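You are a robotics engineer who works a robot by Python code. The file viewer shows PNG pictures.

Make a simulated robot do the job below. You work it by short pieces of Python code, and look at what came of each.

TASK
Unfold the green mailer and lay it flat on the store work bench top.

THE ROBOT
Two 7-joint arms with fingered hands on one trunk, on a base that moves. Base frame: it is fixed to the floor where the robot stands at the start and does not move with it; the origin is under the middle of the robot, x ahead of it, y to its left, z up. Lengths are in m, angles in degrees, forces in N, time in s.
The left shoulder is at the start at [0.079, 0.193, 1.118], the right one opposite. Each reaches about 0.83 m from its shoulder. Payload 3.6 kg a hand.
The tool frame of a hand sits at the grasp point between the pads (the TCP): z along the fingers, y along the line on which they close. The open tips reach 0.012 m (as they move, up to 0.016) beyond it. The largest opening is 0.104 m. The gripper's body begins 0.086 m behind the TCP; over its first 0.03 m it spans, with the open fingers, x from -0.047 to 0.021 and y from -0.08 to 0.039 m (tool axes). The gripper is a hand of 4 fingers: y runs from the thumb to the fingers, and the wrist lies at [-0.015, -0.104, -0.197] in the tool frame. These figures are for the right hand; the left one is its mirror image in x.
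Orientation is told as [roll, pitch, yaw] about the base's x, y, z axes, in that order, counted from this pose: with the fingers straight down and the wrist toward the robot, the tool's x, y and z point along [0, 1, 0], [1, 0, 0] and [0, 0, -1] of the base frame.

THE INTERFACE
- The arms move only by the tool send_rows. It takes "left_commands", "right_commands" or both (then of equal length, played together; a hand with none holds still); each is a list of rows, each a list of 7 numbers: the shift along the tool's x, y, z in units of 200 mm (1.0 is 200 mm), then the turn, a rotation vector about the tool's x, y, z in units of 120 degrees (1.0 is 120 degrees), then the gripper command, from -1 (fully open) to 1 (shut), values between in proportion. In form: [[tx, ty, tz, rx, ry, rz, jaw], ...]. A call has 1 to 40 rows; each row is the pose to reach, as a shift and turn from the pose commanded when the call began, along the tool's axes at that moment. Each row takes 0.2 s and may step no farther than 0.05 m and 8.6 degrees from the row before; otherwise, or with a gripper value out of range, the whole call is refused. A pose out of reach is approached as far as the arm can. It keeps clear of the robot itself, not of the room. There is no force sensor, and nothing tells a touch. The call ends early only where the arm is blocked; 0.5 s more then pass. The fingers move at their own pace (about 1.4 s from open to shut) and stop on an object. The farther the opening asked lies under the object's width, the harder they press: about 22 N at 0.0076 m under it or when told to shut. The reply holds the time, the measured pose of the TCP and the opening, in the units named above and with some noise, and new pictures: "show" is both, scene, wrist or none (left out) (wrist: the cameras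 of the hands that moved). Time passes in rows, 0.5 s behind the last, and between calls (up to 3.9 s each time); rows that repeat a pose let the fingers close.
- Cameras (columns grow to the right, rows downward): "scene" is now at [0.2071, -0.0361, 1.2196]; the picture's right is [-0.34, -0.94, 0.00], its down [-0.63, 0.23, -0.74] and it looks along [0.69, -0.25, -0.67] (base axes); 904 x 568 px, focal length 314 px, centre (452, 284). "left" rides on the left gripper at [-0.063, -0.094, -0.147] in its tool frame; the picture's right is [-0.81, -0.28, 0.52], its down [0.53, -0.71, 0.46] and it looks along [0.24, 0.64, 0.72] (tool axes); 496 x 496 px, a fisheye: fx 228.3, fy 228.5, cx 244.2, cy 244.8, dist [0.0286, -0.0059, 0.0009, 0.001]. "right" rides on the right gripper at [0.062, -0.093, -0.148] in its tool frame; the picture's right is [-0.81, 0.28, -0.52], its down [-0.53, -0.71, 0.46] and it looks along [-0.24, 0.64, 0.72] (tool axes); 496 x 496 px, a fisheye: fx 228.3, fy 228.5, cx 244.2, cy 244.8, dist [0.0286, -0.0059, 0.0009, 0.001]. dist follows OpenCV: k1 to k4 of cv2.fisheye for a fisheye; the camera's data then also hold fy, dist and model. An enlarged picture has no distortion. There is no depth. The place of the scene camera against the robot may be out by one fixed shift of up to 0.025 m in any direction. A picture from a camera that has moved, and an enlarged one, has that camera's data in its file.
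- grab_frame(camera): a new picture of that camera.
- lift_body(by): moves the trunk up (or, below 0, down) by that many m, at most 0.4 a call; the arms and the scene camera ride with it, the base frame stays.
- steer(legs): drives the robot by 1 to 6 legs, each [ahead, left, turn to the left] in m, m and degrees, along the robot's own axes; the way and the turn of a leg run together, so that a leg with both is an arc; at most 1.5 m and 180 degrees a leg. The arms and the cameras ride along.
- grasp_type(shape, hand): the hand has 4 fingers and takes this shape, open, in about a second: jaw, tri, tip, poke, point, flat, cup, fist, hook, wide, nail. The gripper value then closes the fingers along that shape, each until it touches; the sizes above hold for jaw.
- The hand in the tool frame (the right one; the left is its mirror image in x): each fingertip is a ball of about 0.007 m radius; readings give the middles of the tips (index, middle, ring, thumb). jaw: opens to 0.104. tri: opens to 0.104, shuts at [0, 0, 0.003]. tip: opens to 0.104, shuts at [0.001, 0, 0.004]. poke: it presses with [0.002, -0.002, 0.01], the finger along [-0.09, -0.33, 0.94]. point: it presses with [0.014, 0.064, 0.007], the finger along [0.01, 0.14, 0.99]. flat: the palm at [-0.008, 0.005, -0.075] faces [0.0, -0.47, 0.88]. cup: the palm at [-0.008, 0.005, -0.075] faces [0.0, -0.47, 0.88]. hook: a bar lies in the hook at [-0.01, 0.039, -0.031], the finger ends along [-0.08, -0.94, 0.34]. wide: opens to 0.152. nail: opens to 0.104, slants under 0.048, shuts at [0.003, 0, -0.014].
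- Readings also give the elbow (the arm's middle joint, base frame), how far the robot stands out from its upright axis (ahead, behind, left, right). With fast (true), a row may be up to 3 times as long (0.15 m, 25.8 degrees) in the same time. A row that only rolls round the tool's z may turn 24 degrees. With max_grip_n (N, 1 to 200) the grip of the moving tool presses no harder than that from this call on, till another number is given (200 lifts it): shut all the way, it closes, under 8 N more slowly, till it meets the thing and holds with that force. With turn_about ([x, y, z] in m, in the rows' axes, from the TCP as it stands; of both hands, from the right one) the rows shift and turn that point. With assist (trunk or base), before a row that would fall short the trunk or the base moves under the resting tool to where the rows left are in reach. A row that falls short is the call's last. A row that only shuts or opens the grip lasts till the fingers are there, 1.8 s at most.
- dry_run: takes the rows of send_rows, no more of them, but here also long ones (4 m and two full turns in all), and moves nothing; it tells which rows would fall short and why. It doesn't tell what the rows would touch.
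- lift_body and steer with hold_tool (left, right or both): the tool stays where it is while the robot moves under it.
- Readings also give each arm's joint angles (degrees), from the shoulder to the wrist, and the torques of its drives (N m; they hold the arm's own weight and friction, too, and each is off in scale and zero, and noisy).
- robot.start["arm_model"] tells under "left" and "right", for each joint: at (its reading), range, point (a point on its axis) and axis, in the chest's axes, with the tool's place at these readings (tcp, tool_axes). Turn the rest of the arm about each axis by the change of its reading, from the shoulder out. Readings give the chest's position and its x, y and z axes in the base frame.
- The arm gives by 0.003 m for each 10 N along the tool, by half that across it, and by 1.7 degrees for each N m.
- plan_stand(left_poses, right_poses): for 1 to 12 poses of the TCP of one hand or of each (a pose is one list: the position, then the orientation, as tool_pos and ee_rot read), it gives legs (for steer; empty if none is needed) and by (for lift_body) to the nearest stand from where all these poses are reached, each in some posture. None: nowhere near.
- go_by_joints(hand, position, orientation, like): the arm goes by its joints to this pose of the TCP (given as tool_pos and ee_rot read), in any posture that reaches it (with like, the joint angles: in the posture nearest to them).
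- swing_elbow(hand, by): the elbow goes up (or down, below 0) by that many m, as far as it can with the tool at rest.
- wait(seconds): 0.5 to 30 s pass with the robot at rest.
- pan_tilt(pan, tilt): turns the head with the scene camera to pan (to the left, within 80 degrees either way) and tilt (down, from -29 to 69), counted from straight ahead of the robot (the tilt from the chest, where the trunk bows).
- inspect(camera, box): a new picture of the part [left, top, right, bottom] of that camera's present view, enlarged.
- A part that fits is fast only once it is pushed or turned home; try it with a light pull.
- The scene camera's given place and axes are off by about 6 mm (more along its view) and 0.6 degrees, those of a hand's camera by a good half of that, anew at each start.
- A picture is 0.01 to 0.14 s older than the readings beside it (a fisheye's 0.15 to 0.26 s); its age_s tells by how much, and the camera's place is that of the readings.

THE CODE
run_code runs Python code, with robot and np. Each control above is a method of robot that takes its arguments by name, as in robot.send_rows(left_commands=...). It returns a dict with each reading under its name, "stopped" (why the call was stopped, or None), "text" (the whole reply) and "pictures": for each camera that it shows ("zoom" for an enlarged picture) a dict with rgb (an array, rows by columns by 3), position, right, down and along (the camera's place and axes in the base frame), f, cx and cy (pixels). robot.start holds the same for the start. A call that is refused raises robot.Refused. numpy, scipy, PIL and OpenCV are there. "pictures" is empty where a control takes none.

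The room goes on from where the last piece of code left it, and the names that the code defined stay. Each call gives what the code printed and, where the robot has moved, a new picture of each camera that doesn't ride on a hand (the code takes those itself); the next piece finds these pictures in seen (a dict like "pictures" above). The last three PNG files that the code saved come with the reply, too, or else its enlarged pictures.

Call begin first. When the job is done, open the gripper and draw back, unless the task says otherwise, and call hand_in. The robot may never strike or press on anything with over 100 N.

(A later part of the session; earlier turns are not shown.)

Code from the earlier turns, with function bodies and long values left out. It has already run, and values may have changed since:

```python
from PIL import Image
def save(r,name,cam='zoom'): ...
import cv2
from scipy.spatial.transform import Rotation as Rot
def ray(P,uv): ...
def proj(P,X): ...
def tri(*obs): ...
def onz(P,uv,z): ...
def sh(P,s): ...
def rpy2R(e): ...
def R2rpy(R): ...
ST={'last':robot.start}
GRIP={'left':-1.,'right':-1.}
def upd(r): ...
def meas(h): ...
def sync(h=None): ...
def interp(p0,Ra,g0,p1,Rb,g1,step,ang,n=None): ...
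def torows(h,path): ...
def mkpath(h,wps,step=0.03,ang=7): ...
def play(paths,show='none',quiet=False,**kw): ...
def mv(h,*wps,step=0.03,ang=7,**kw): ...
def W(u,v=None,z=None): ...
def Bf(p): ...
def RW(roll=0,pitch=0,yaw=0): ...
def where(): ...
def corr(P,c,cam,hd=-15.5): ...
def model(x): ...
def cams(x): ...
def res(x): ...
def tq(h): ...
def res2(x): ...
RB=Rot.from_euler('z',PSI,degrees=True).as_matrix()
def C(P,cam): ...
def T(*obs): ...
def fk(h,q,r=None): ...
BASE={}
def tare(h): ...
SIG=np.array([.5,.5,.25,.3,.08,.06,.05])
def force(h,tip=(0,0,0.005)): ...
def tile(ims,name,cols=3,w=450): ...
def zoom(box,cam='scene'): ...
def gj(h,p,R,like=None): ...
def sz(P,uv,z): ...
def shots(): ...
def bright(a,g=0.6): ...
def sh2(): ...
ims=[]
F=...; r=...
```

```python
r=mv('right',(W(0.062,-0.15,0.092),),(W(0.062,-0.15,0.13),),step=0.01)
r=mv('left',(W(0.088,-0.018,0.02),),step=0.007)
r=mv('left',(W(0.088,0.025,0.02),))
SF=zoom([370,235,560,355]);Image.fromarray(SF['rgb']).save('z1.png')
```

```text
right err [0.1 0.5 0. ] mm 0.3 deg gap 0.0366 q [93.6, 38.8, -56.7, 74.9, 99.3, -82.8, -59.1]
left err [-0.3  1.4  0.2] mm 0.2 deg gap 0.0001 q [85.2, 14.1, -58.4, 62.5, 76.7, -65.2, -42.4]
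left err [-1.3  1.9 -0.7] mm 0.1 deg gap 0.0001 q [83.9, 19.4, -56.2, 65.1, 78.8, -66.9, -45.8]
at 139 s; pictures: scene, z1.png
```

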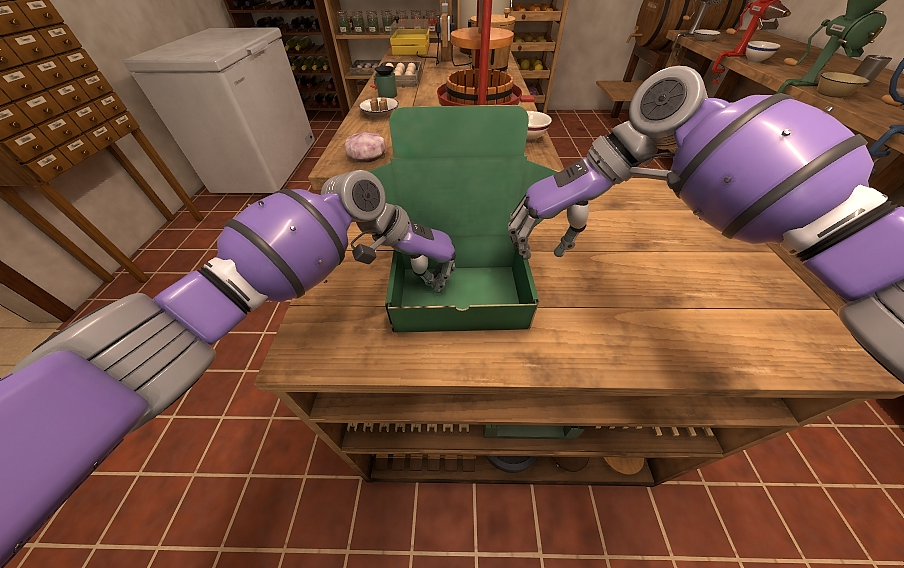

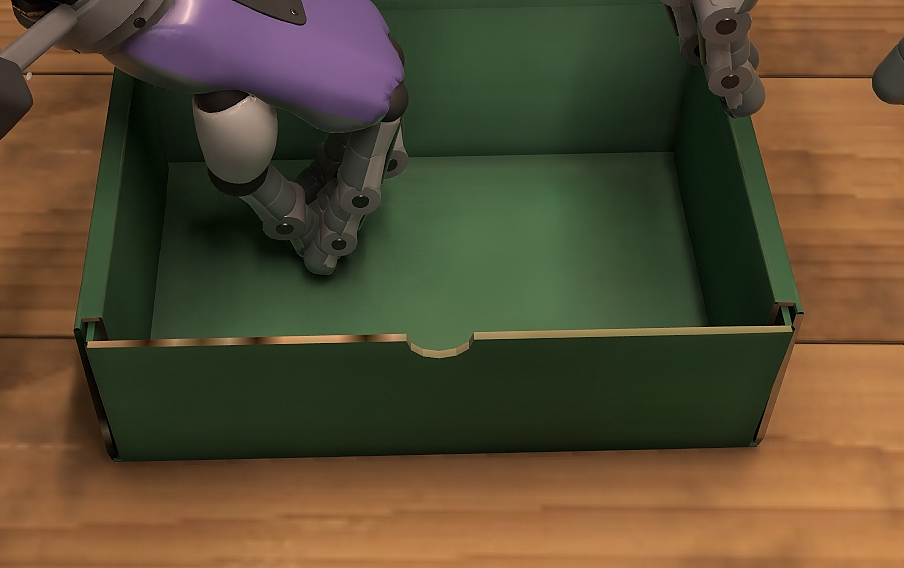

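```python
for n,uv,z in (('FLb',(113,460),.001),('FRb',(759,446),.001),('fBL',(168,162),.002),('fBR',(674,152),.002),('stripRin',(774,304),.079),('Rout',(803,311),.079),('stripLin',(102,318),.079),('Lout',(75,328),.079)): print(n,sz(SF,uv,z))
def pin(h,u,v,Fz=15,z0=0.018):
    mv(h,(W(u,v,z0),),quiet=True,step=0.015);tare(h)
    for z in np.arange(0.012,-0.012,-0.003):
        mv(h,(W(u,v,z),),quiet=True);F=force(h)
        if F[2]<-Fz: break
    print('pin',h,round(z,3),Bf(meas(h)[0]),F)
def Ru(b): return RB@Rot.from_euler('x',b,degrees=True).as_matrix()@RB.T
def Rv(b): return RB@Rot.from_euler('y',b,degrees=True).as_matrix()@RB.T
def pose_at(c,R,tp=(0,0,0.0035)): return (W(c)-R@np.array(tp),R)
def wrench(h,tip=(0,0,0.0035)):
    P,A,p,R,_=fk(h,ST['last'][h+'_joint angles']);c=p+R@np.array(tip)
    J=np.hstack([np.cross(A,c-P),A]);d=np.array(tq(h))-BASE[h]
    w=np.linalg.lstsq(J/SIG[:,None],d/SIG,rcond=None)[0]
    return (RB.T@w[:3]).round(1),(RB.T@w[3:]).round(2)
pin('left',0.088,0.025,15)
Rr0=RW(0,0,92)
r=mv('right',pose_at((0.068,-0.135,0.11),Ru(-22)@Rr0),pose_at((0.068,-0.135,0.066),Ru(-22)@Rr0),step=0.015)
Image.fromarray(zoom([440,200,600,335])['rgb']).save('z1.png')
```

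```text
FLb [-0.0064  0.0945  0.001 ]
FRb [ 0.0019 -0.1436  0.001 ]
fBL [0.1468 0.0917 0.002 ]
fBR [ 0.1545 -0.1295  0.002 ]
stripRin [ 0.0058 -0.1353  0.079 ]
Rout [ 0.0029 -0.1444  0.079 ]
stripLin [-0.0021  0.0874  0.079 ]
Lout [-0.0064  0.0957  0.079 ]
pin left 0.003 [0.0867 0.023  0.0137] [  2.4   0.3 -19.3]
right err [ 0.7 -1.3  0.8] mm 0.2 deg gap 0.0366 q [97.1, 27.9, -68.5, 69.8, 81.9, -86.1, -52.7]
at 144 s; pictures: scene, z1.png
```

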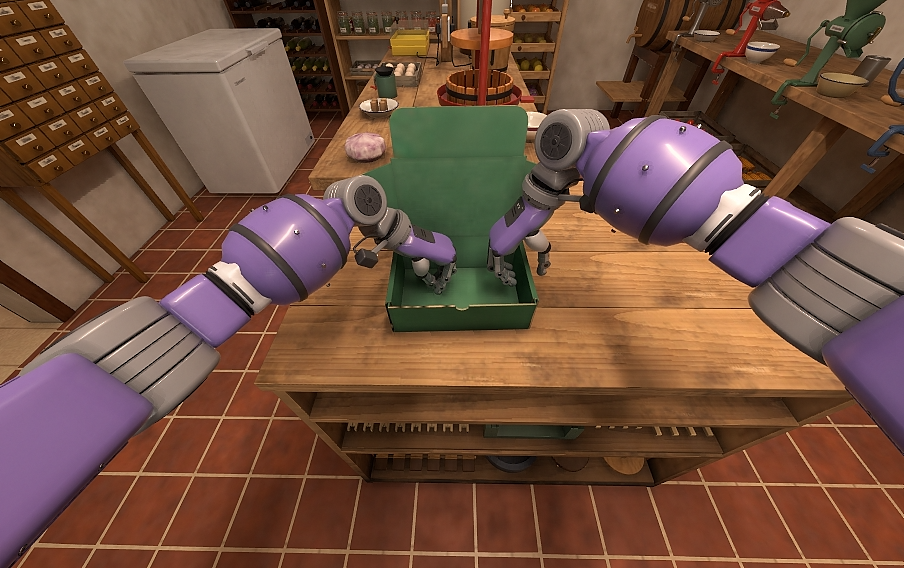

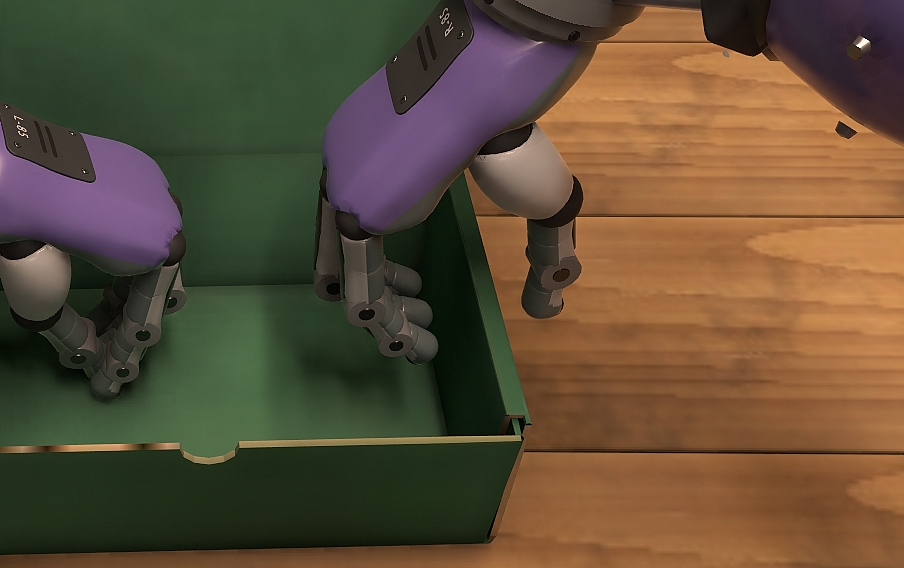

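```python
c=(0.068,-0.137,0.065)
r=mv('right',pose_at(c,Ru(-22)@Rr0),quiet=True);tare('right')
r=mv('right',(None,None,1));print(r['right_fingertips'],wrench('right'))
def zc(box=[480,250,560,330]): return bright(cv2.resize(zoom(box)['rgb'][:,168:736],(496,496)),.75)
ims=[zc()]
for b in (-15,-8,-1,6,13,20,27):
    r=mv('right',pose_at(c,Ru(b)@Rr0),quiet=True,ang=3.5);print(b,r['right_finger_gap'],wrench('right'),force('left'),[t[1:] for t in r['right_fingertips']])
    ims.append(zc())
tile(ims,'t.png',4,400)
```

```text
right err [1.1 1.2 1.5] mm 0.3 deg gap 0.0099 q [96.9, 28.1, -68.4, 69.9, 82.0, -86.0, -53.0]
[[0.0056, 0.0096, 0.0031], [-0.0108, 0.0109, 0.0024], [-0.0272, 0.0092, -0.0001], [0.0001, -0.0109, 0.0014]] (array([ 1.9, -0.2,  1.2]), array([-0.13,  0.6 , -0.05]))
-15 0.0082 (array([-1.1, -1. ,  2. ]), array([ 0.27, -0.13, -0.13])) [  2.2   0.9 -18.6] [[0.0098, 0.0034], [0.0104, 0.0031], [0.0096, 0.0003], [-0.0094, 0.0017]]
-8 0.0083 (array([-4.4, -0.9,  0.9]), array([ 0.24, -0.93, -0.47])) [  2.2   1.  -18.7] [[0.0104, 0.0038], [0.0104, 0.0031], [0.0096, 0.0003], [-0.0092, 0.002]]
-1 0.0083 (array([-2. , -0.2,  1.6]), array([ 0.09, -0.17, -0.24])) [  2.4   1.1 -18.7] [[0.0104, 0.0038], [0.0104, 0.0031], [0.0112, 0.0007], [-0.0085, 0.0011]]
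6 0.008 (array([-12.1,  -0. ,   2.5]), array([ 0.6 , -2.15, -1.6 ])) [  1.9   1.1 -18.4] [[0.0104, 0.0038], [0.0104, 0.0031], [0.0112, 0.0007], [-0.0085, 0.0019]]
13 0.0076 (array([-17.8,  -0.7,   2.7]), array([ 0.48, -2.89, -2.49])) [  1.7   1.2 -18.7] [[0.0114, 0.004], [0.0112, 0.0044], [0.0125, -0.0005], [-0.0081, 0.0007]]
20 0.0076 (array([-15.5,  -0.5,   2.3]), array([ 0.5 , -2.25, -2.46])) [  2.    1.1 -18.5] [[0.0114, 0.0045], [0.0112, 0.0044], [0.0126, 0.0012], [-0.0081, 0.0007]]
27 0.0079 (array([-18.1,   2.8,   5.3]), array([-0.07, -2.28, -3.18])) [  2.4   1.  -18.9] [[0.0114, 0.0045], [0.012, 0.0053], [0.013, 0.0009], [-0.0078, 0.0016]]
at 153 s; pictures: scene, t.png
```

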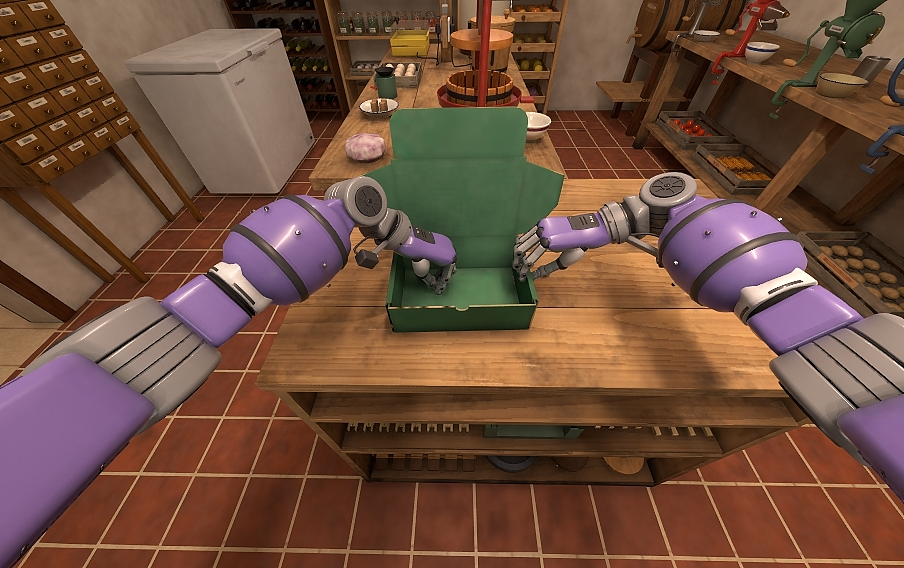

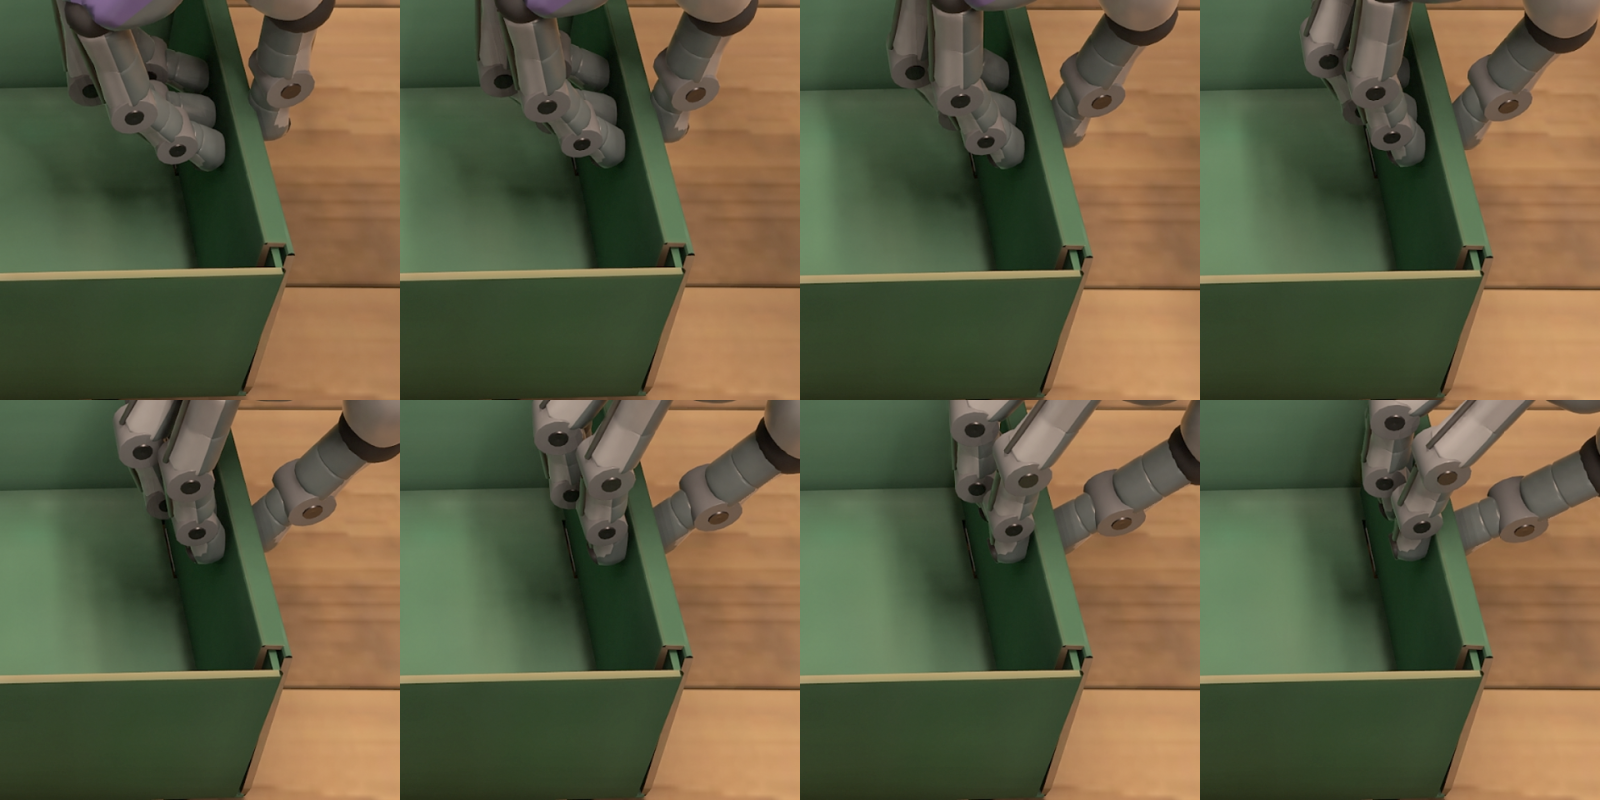

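```python
SG=zoom([500,265,535,300]);Image.fromarray(bright(SG['rgb'],.55)).save('z1.png')
r=robot.grab_frame(camera='left');save(r,'l.png','left');LP=r['pictures']['left']
uv=proj(C(LP,'left'),W(0.075,-0.13,0.002));print(uv)
LG=zoom([int(uv[0]-35),int(uv[1]-35),int(uv[0]+35),int(uv[1]+35)],'left');Image.fromarray(bright(cv2.resize(LG['rgb'],(900,900)),.55)).save('z2.png')
```

```text
[255.3173 171.9989]
at 153 s; pictures: z1.png, l.png, z2.png
```

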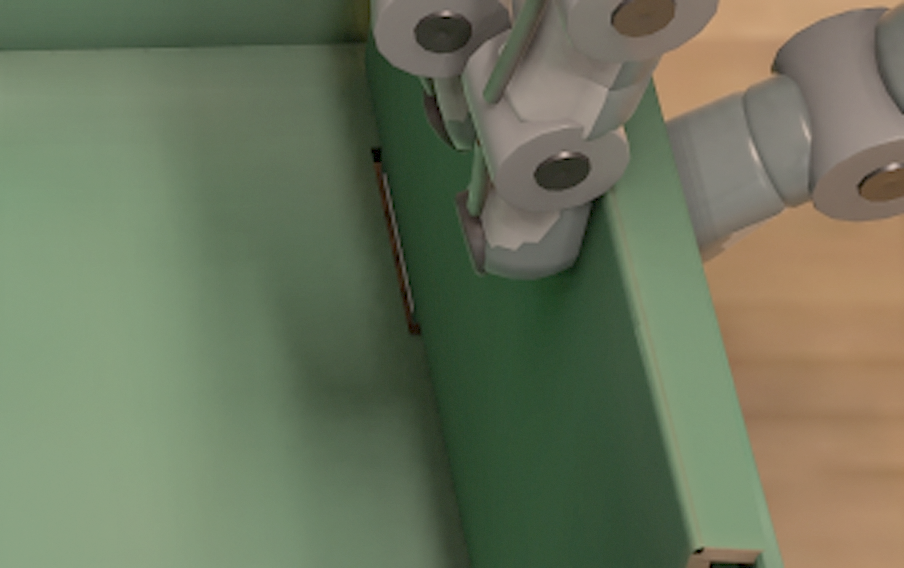

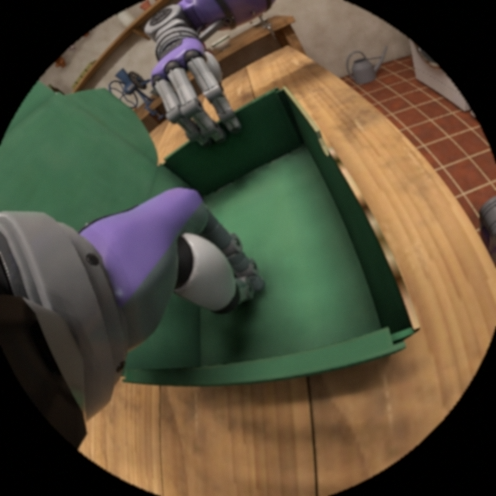

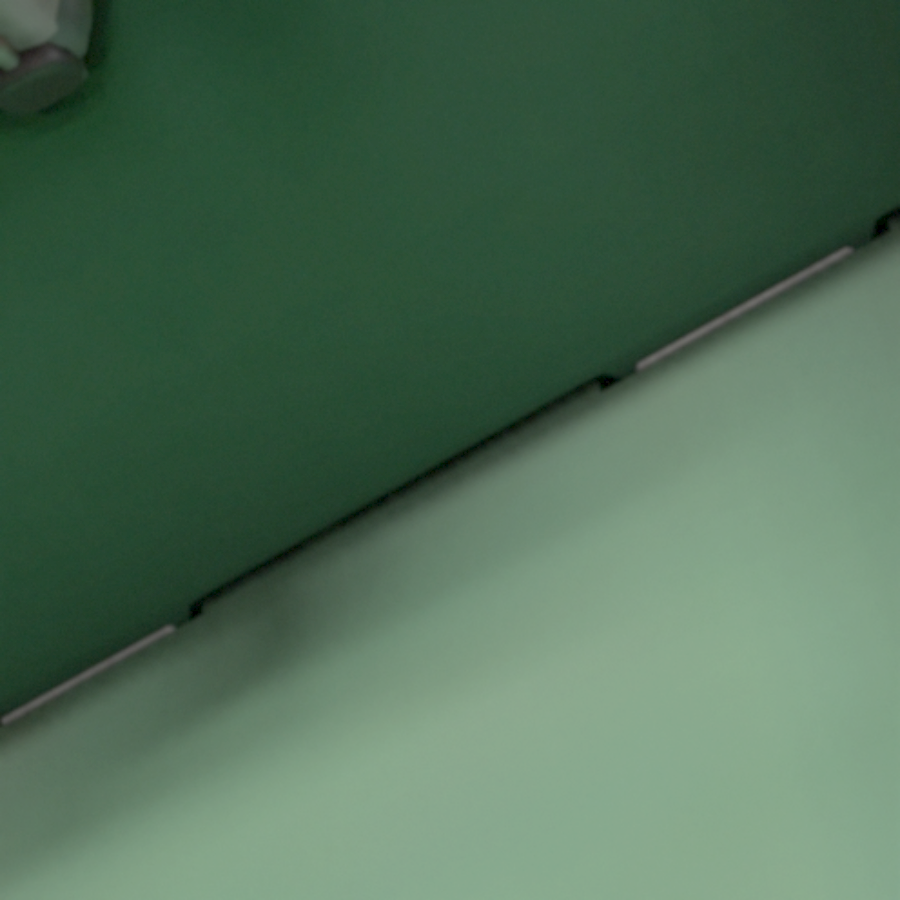

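```python
r=mv('right',(None,None,0.3),quiet=True)
r=mv('right',pose_at((0.068,-0.137,0.085),Ru(5)@Rr0),pose_at((0.06,-0.137,0.13),Rr0))
Image.fromarray(bright(zoom([500,255,550,325])['rgb'],.6)).save('z1.png')
Rp=RW(0,-45,25)
r=mv('right',(W(0.08,-0.10,0.14),Rp,1),(W(0.125,-0.085,0.105),Rp))
r=mv('right',(W(0.135,-0.085,0.105),),quiet=True);tare('right')
ims=[]
for u in np.arange(0.139,0.168,0.0025):
    r=mv('right',(W(u,-0.085,0.105),),quiet=True);F=force('right');print(round(u,4),Bf(meas('right')[0]),F,(np.array(tq('right'))-BASE['right'])[3:])
    if F[0]>8: break
r=robot.grab_frame(camera='left');save(r,'l.png','left');
```

```text
right err [-1.8 -1.6  2.4] mm 0.2 deg gap 0.0369 q [93.4, 37.1, -56.0, 74.7, 98.8, -83.9, -59.5]
right err [ 0.6 -0.3  1.8] mm 0.2 deg gap 0.0 q [47.8, 28.9, -29.3, 103.6, 14.6, -26.4, 21.1]
0.139 [ 0.1396 -0.085   0.107 ] [ 2.3  1.5 -0.9] [-0.25  0.04  0.02 -0.02]
0.1415 [ 0.1405 -0.085   0.106 ] [ 2.9  1.7 -0.9] [-0.27  0.03  0.04 -0.04]
0.144 [ 0.144  -0.085   0.1061] [ 2.4  0.5 -0.9] [-0.4  -0.15 -0.09  0.01]
0.1465 [ 0.1464 -0.0846  0.1067] [ 5.7  1.4 -1.9] [-1.01 -0.18 -0.15 -0.07]
0.149 [ 0.148  -0.0835  0.106 ] [ 6.1  1.3 -1.9] [-1.09 -0.24 -0.16 -0.06]
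0.1515 [ 0.1496 -0.0842  0.1068] [ 9.4  2.1 -2.6] [-1.85 -0.24 -0.12 -0.1 ]
at 163 s; pictures: scene, z1.png, l.png
```

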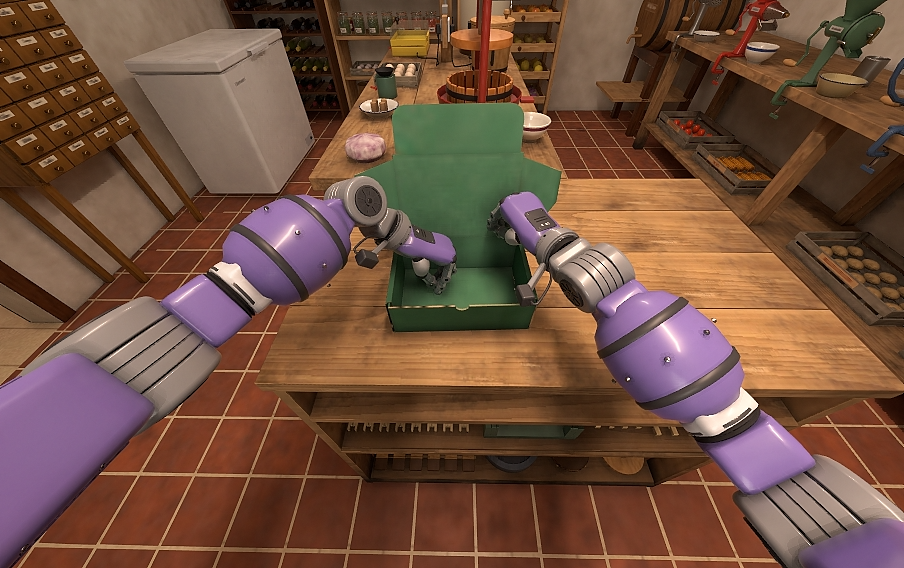

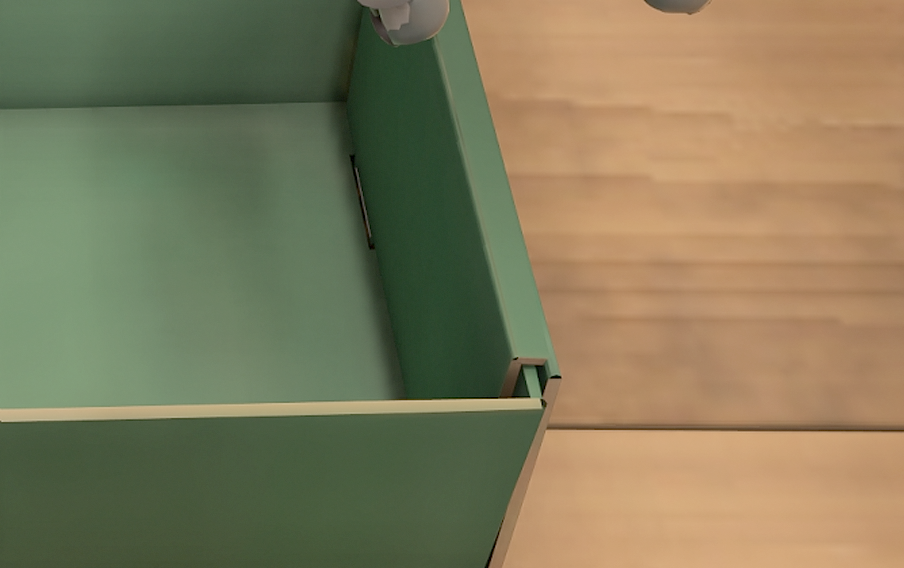

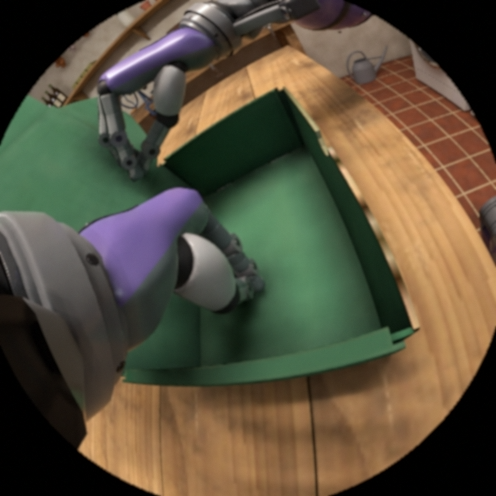

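```python
def lidshot(): return cv2.resize(zoom([160-160,60,200,200],'left')['rgb'],(496,496))
def lidtop():
    P=zoom([380,90,540,190]);a=P['rgb'].astype(int);col=a[:,330]
    g=(col[:,1]>col[:,0]+15)&(col[:,1]>col[:,2]+10)
    y=next(i for i in range(len(g)-20) if g[i:i+20].all())
    o,d=ray(C(P,'scene'),(330,y));o=Bf(o);d=RB.T@d
    h=np.array([0.158,0.079]);oo=o[[0,2]]-h;dd=d[[0,2]]
    t=np.roots([dd@dd,2*oo@dd,oo@oo-0.222**2]).real
    return y,[round(np.degrees(np.arctan2(*(oo+ti*dd))),1) for ti in t]
print(lidtop())
for u in (0.154,0.1565,0.159):
    r=mv('right',(W(u,-0.085,0.105),),quiet=True);F=force('right');print(round(u,4),Bf(meas('right')[0]),F,(np.array(tq('right'))-BASE['right']),lidtop(),force('left'))
    if F[0]>16: break
r=robot.grab_frame(camera='left');save(r,'l.png','left');
r=mv('right',(W(0.13,-0.085,0.105),),quiet=True,step=0.01);print(force('right'),lidtop())
r=robot.grab_frame(camera='left');save(r,'l2.png','left');
```

```text
(81, [np.float64(24.0), np.float64(12.0)])
0.154 [ 0.1524 -0.0847  0.1077] [ 8.7  0.6 -2.8] [ 0.89  0.19  0.88 -2.06 -0.4  -0.35 -0.15] (79, [np.float64(22.4), np.float64(13.5)]) [ -0.4   2.1 -17.1]
0.1565 [ 0.1535 -0.0838  0.1081] [ 8.9  0.5 -3.1] [ 0.96  0.19  0.89 -2.18 -0.43 -0.43 -0.12] (78, [np.float64(21.8), np.float64(14.1)]) [ -0.9   2.3 -17.2]
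0.159 [ 0.158  -0.0842  0.1062] [11.5  1.5 -2.7] [ 2.    0.06  1.1  -2.11 -0.48 -0.19 -0.15] (77, [np.float64(20.5), np.float64(15.3)]) [ -2.4   2.7 -17. ]
[ 3.1  1.9 -0.8] (93, [np.float64(29.6), np.float64(7.1)])
at 166 s; pictures: scene, l.png, l2.png
```

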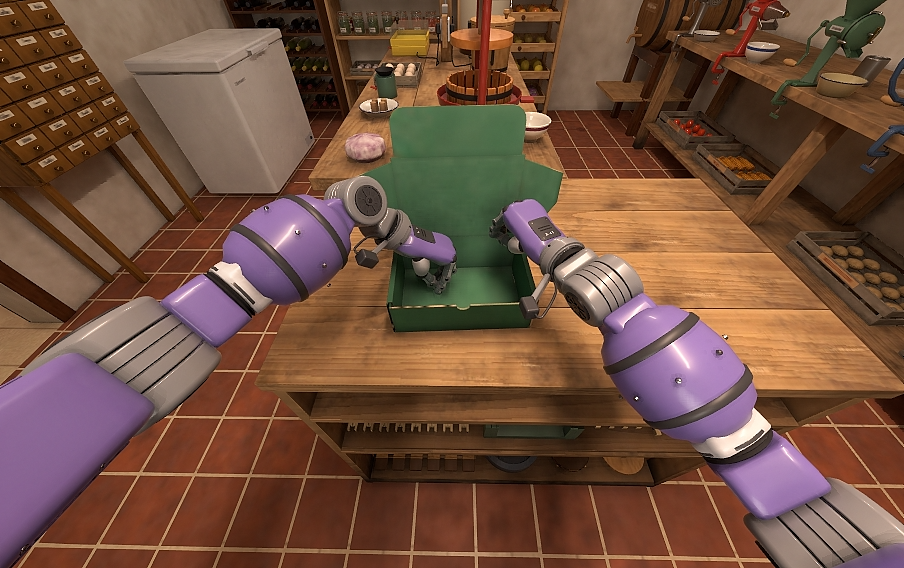

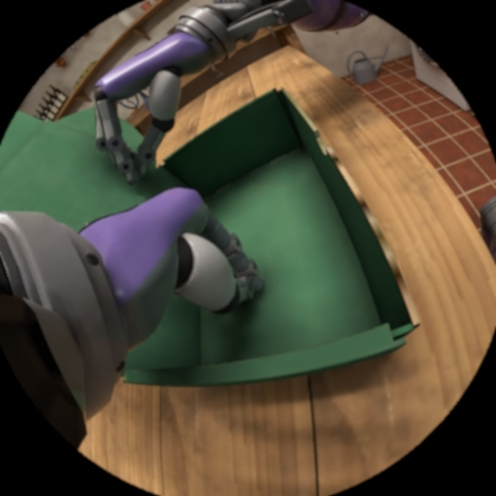

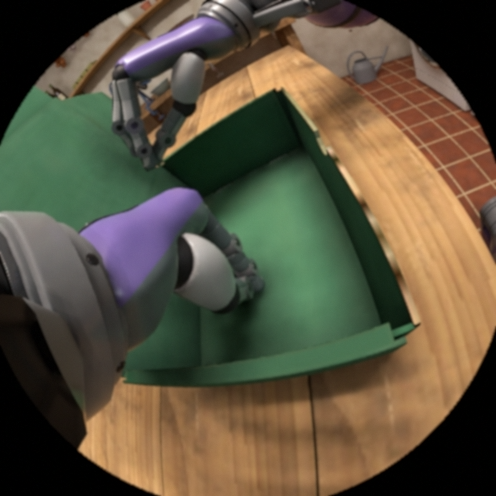

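```python
r=mv('right',(W(0.07,-0.16,0.15),RW(0,-10,50)))
LG2=zoom([220,136,290,206],'left')
tile([bright(LG['rgb'],.5),bright(LG2['rgb'],.5)],'t.png',2,800)
a=zoom([268,142,298,172],'left');b=zoom([215,170,245,200],'left')
tile([bright(a['rgb'],.5),bright(b['rgb'],.5)],'t2.png',2,800)
```

```text
right err [ 0.1 -1.1  0.3] mm 0.3 deg gap 0.0 q [82.9, 52.5, -50.5, 99.2, 81.7, -57.7, -13.2]
at 168 s; pictures: scene, t.png, t2.png
```

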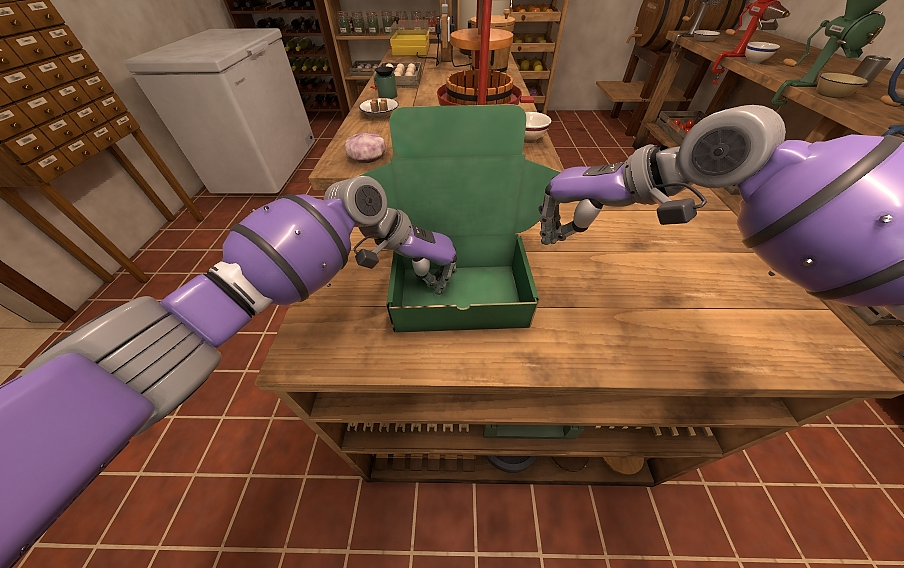

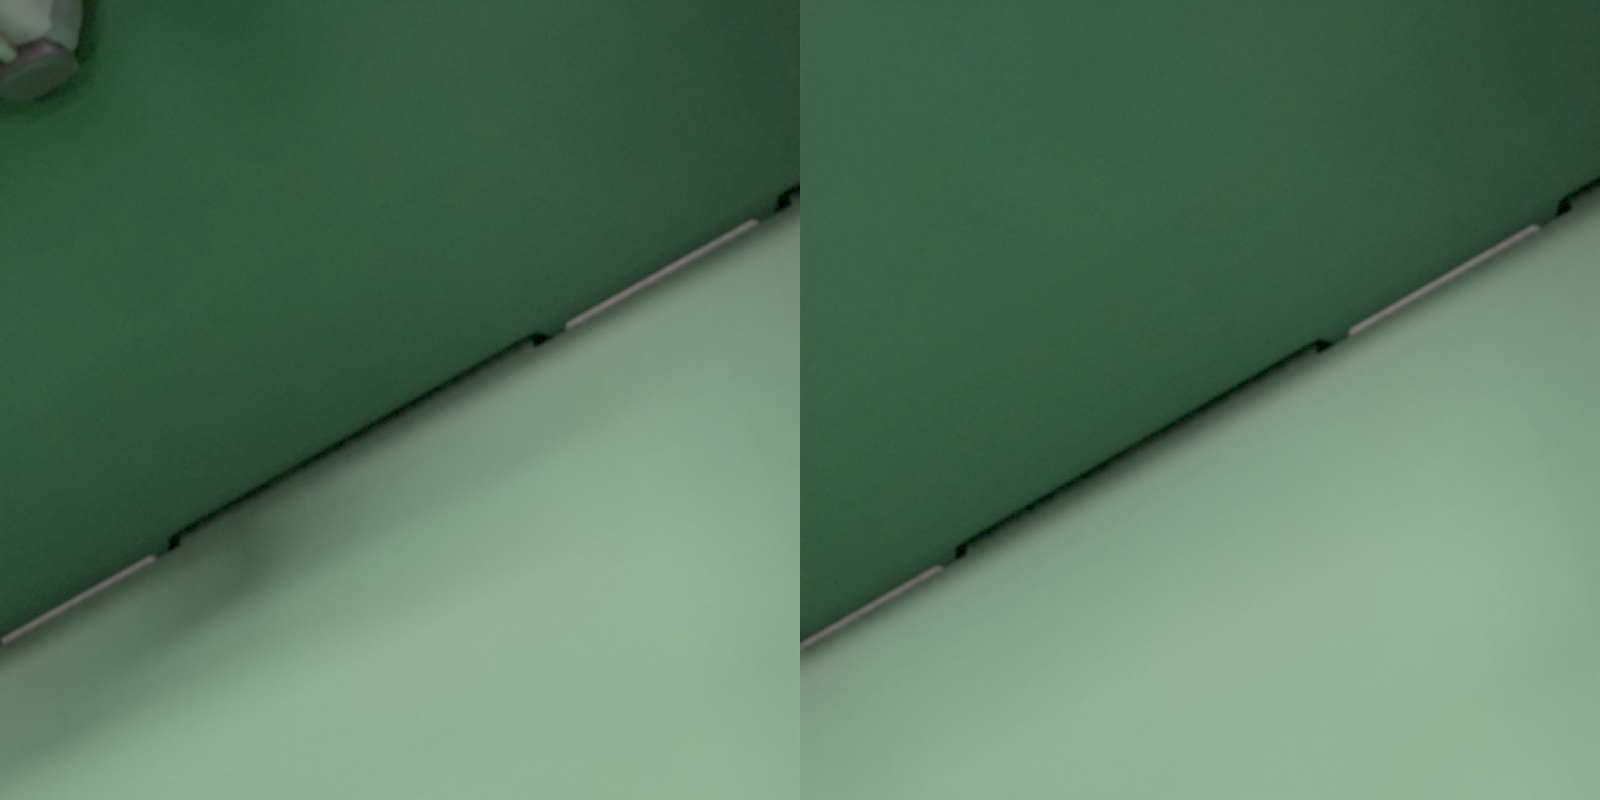

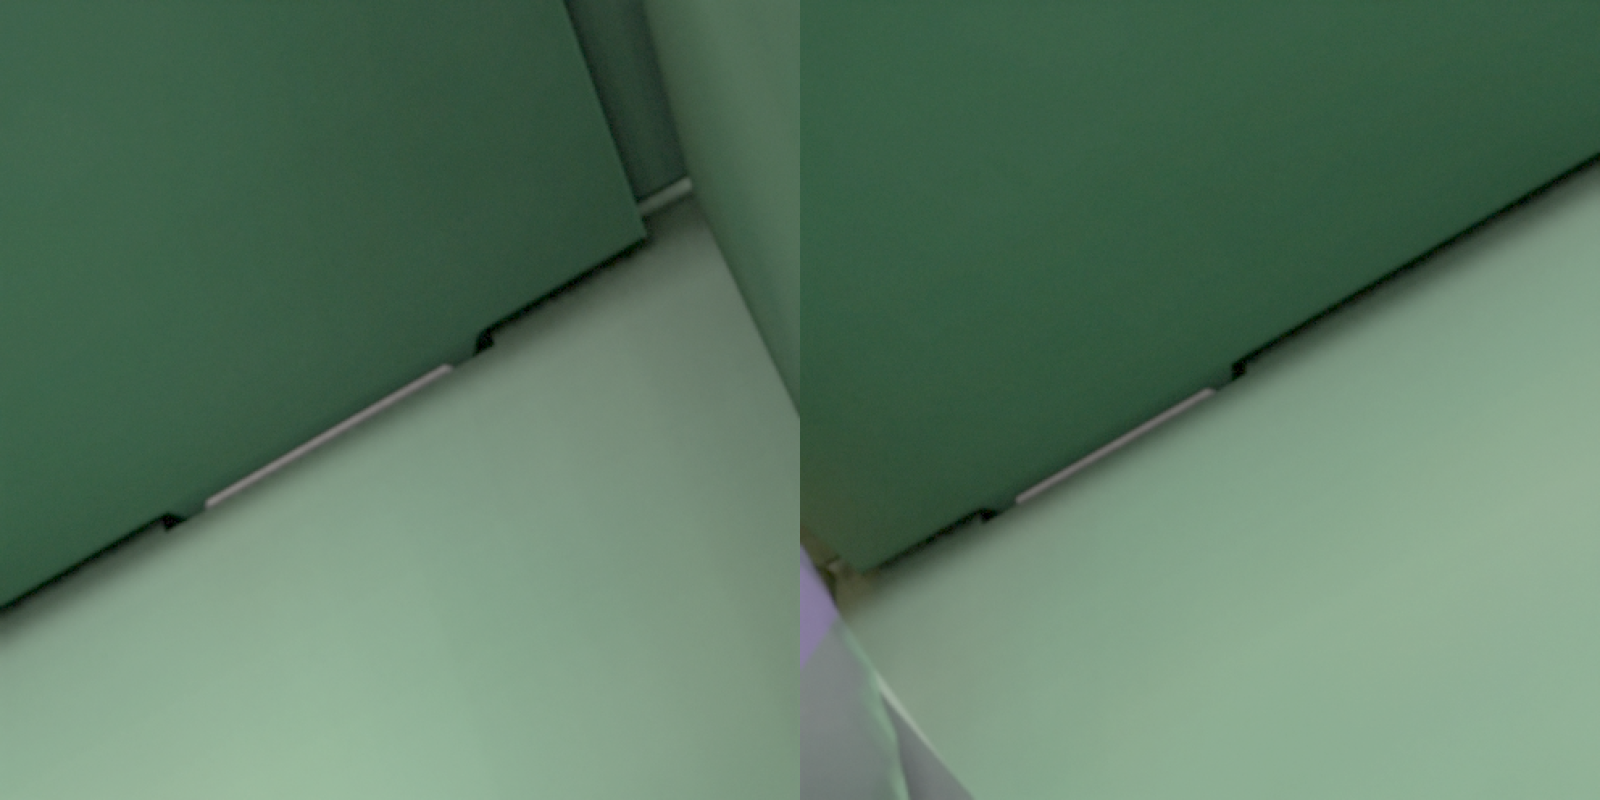

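```python
r=mv('right',(W(-0.06,-0.16,0.20),RW(0,0,80),-0.2))
r=upd(robot.grasp_type(shape='nail',hand='right'));GRIP['right']=-1
ims=[]
for g in (0.3,0.7):
    r=mv('right',(None,None,g),quiet=True);print(g,r['right_finger_gap'],r['right_fingertips'])
    P=C(robot.grab_frame(camera='scene')['pictures']['scene'],'scene');uv=proj(P,meas('right')[0])
    ims.append(bright(zoom([int(uv[0]-50),int(uv[1]-45),int(uv[0]+50),int(uv[1]+18)])['rgb'],.8))
tile(ims,'t.png',1,904)
Image.fromarray(bright(zoom([215,235,315,335],'right')['rgb'],.8)).save('z2.png')
```

```text
right err [ 1.  -0.7 -0.1] mm 0.4 deg gap 0.06 q [88.6, 59.2, -48.8, 114.2, 101.2, -78.2, -28.9]
0.3 0.0394 [[0.0022, 0.0253, -0.0135], [-0.0094, -0.0039, -0.0465], [-0.025, -0.007, -0.0552], [0.0003, -0.0285, -0.015]]
0.7 0.0151 [[0.0038, 0.0141, -0.0137], [-0.0092, -0.0038, -0.0481], [-0.0251, -0.0067, -0.0547], [0.002, -0.0159, -0.0158]]
at 173 s; pictures: scene, t.png, z2.png
```

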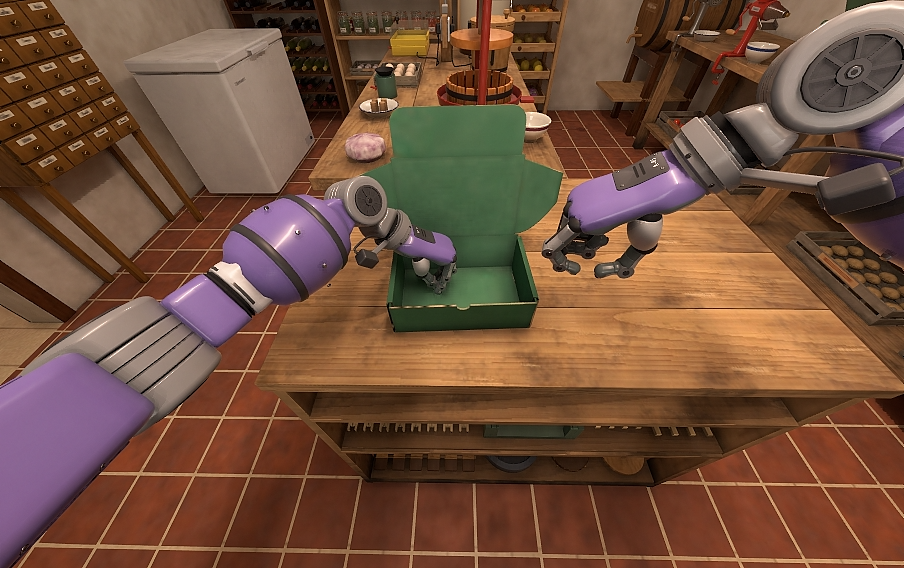

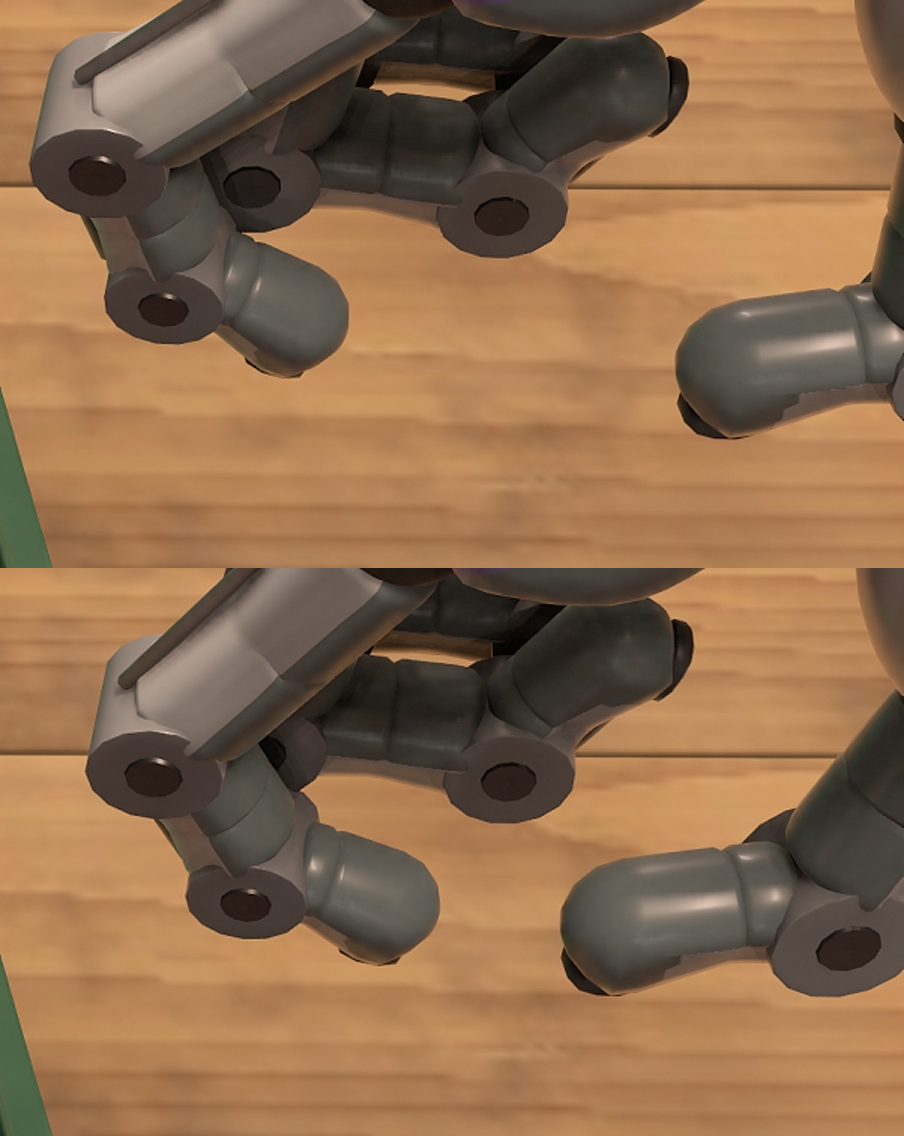

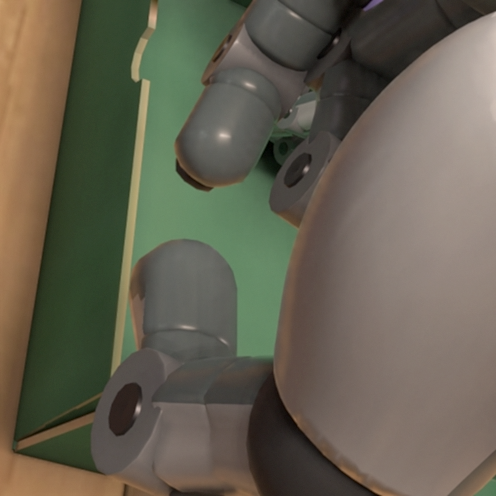

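```python
r=upd(robot.grasp_type(shape='jaw',hand='right'));GRIP['right']=-1
r=mv('left',(W(0.088,0.025,0.02),),step=0.008);r=mv('left',(W(0.08,0.04,0.13),))
Rl0=RW(0,0,-87.5);Rr0=RW(0,0,92.5)
r=play({'left':mkpath('left',[(W(0.065,0.085,0.13),Rl0,-0.2)]),'right':mkpath('right',[(W(0.068,-0.128,0.13),Rr0,-0.2)])},show='wrist')
SH=zoom([370,235,560,355]);Image.fromarray(SH['rgb']).save('z1.png');save(r,'l.png','left');save(r,'r.png','right')
print(r['left_fingertips'],r['right_fingertips'])
```

```text
left err [ 0.  -0.1  0. ] mm 0.2 deg gap 0.0001 q [83.7, 19.1, -56.0, 64.8, 78.5, -67.0, -45.9]
left err [ 0.4 -0.5  0.7] mm 0.1 deg gap 0.0001 q [91.8, 24.5, -53.7, 76.0, 82.2, -76.8, -35.7]
left err [ 0.4 -1.  -0.9] mm 0.1 deg gap 0.0622 q [91.3, 28.1, -51.4, 73.5, 90.0, -84.0, -52.7]
right err [-0.1  0.4  0.3] mm 0.3 deg gap 0.0609 q [93.8, 34.4, -55.6, 71.8, 97.6, -84.3, -60.3]
[[-0.0059, 0.0374, 0.004], [0.0105, 0.0373, 0.0041], [0.0272, 0.0379, 0.0005], [0.0004, -0.0391, 0.0027]] [[0.0058, 0.0384, 0.0039], [-0.0114, 0.0386, 0.0039], [-0.0276, 0.0391, 0.0004], [0.0005, -0.0394, 0.0025]]
at 179 s; pictures: scene, z1.png, l.png, r.png
```

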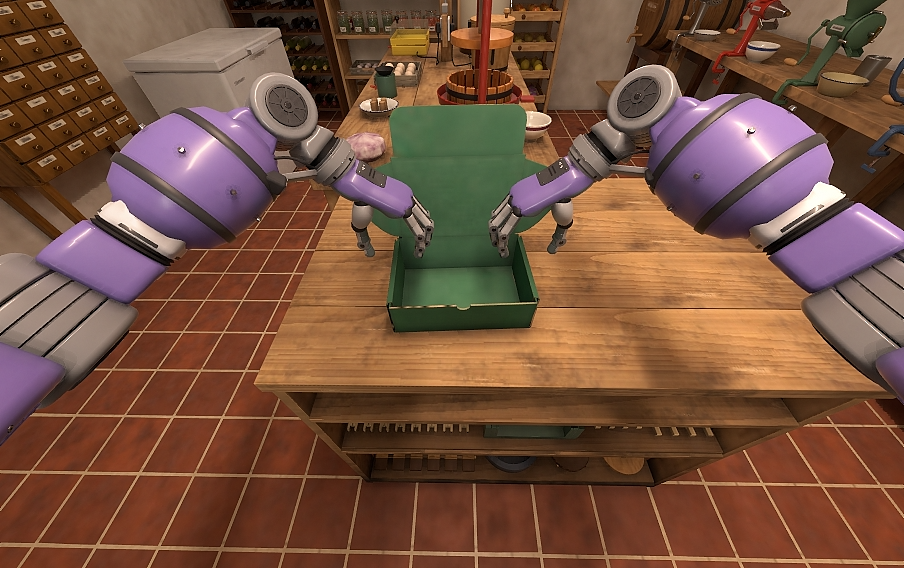

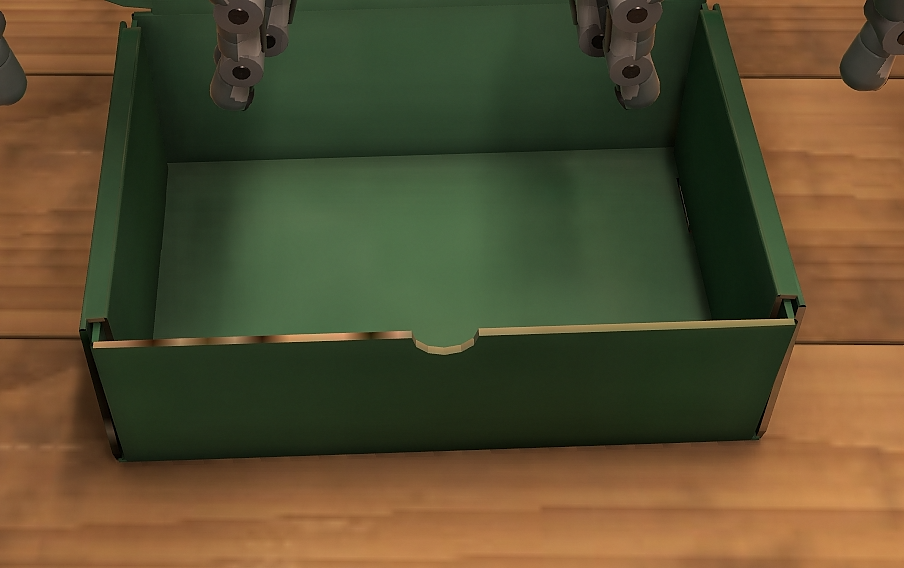

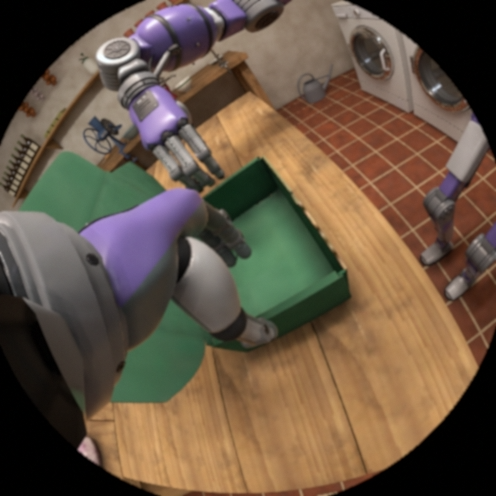

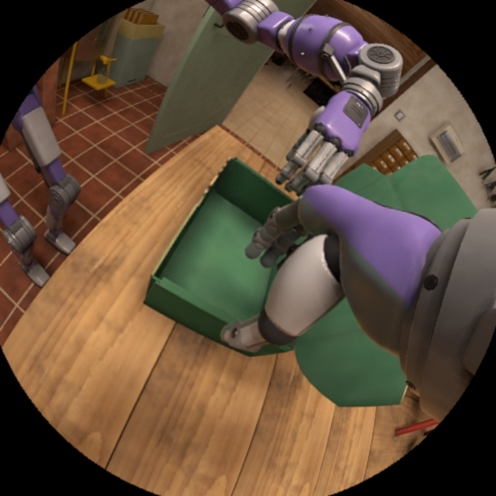

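```python
BX={}
def setbox(P,fl,fr):
    a=sz(P,fl,.001);b=sz(P,fr,.001);d=a-b;BX['yaw']=np.degrees(np.arctan2(-d[0],d[1]));BX['o']=(a+b)/2*[1,1,0];BX['R']=Rot.from_euler('z',BX['yaw'],degrees=True).as_matrix();print(BX['o'],BX['yaw'],np.linalg.norm(d))
def X(u,v,z): return BX['o']+BX['R']@np.array([u,v,z])   # box -> bench
def WX(u,v,z): return W(X(u,v,z))
def RX(roll=0,pitch=0,yaw=0): return RB@BX['R']@rpy2R([roll,pitch,yaw])
def Xi(p): return BX['R'].T@(Bf(p)-BX['o'])
setbox(SH,(118,460),(762,438))
def both(u,v,z,g=None,R=None,step=0.02,**kw):
    return play({'left':mkpath('left',[(WX(u,v,z),None if R is None else R[0],g)],step),'right':mkpath('right',[(WX(u,-v,z),None if R is None else R[1],g)],step)},quiet=True,**kw)
r=both(0.077,0.10,0.074,R=(RX(0,0,-90),RX(0,0,90)))
r=both(0.077,0.095,0.074);tare('left');tare('right')
def feet():
    r=robot.grab_frame(camera='scene');out=[bright(cv2.resize(zoom([375,245,555,340])['rgb'],(790,496)),.7)]
    for h,s in (('left',-1),('right',1)):
        P=C(robot.grab_frame(camera=h)['pictures'][h],h);uv=proj(P,WX(0.035,s*0.11,0.004))
        out.append(bright(zoom([int(uv[0]-22),int(uv[1]-22),int(uv[0]+22),int(uv[1]+22)],h)['rgb'],.55))
    return np.hstack(out)
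ims=[feet()]
for v in np.arange(0.090,0.068,-0.003):
    r=both(0.077,v,0.074);Fl=force('left',(0,-0.035,0.003));Fr=force('right',(0,-0.035,0.003))
    print(round(v,3),Xi(meas('left')[0]),Xi(meas('right')[0]),Fl,Fr,r['left_fingertips'][3][1],r['right_fingertips'][3][1])
    if (Fr[1]-Fl[1])/2>18: break
ims.append(feet());Image.fromarray(np.vstack(ims)).save('t.png')
```

```text
[-0.0002 -0.0264  0.    ] 2.8607647580468054 0.23853625182524402
0.09 [0.0766 0.0903 0.0723] [ 0.0781 -0.091   0.0736] [ 0.6 -0.3  0.2] [-0.1 -0.2  0.2] -0.0391 -0.0394
0.087 [0.0761 0.0885 0.073 ] [ 0.0783 -0.088   0.0735] [ 0.6 -1.2 -0.3] [-0.1  1.1 -0.2] -0.0403 -0.0401
0.084 [0.0768 0.0856 0.0732] [ 0.0784 -0.0853  0.0751] [ 0.7 -2.6  0.1] [0.  1.7 0.5] -0.0417 -0.0404
0.081 [0.0765 0.0822 0.0734] [ 0.0778 -0.0841  0.0743] [ 0.8 -4.5 -0. ] [ 0.2  4.1 -0.1] -0.042 -0.0422
0.078 [0.0768 0.0815 0.0728] [ 0.079  -0.0826  0.0739] [ 0.6 -7.6 -0.3] [-0.3  6.7  0.7] -0.0436 -0.0438
0.075 [0.0765 0.0802 0.0731] [ 0.0771 -0.0802  0.0741] [  0.1 -11.4   0.5] [-0.5 11.1 -0.4] -0.044 -0.0442
0.072 [0.0757 0.0776 0.0718] [ 0.0782 -0.0782  0.0741] [  0.4 -16.3   0.5] [-0.5 15.2 -0.1] -0.044 -0.0447
0.069 [0.0765 0.0769 0.0722] [ 0.0779 -0.0774  0.0734] [  0.6 -22.1  -1. ] [-0.5 20.5 -0.8] -0.046 -0.0457
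at 186 s; pictures: scene, t.png
```

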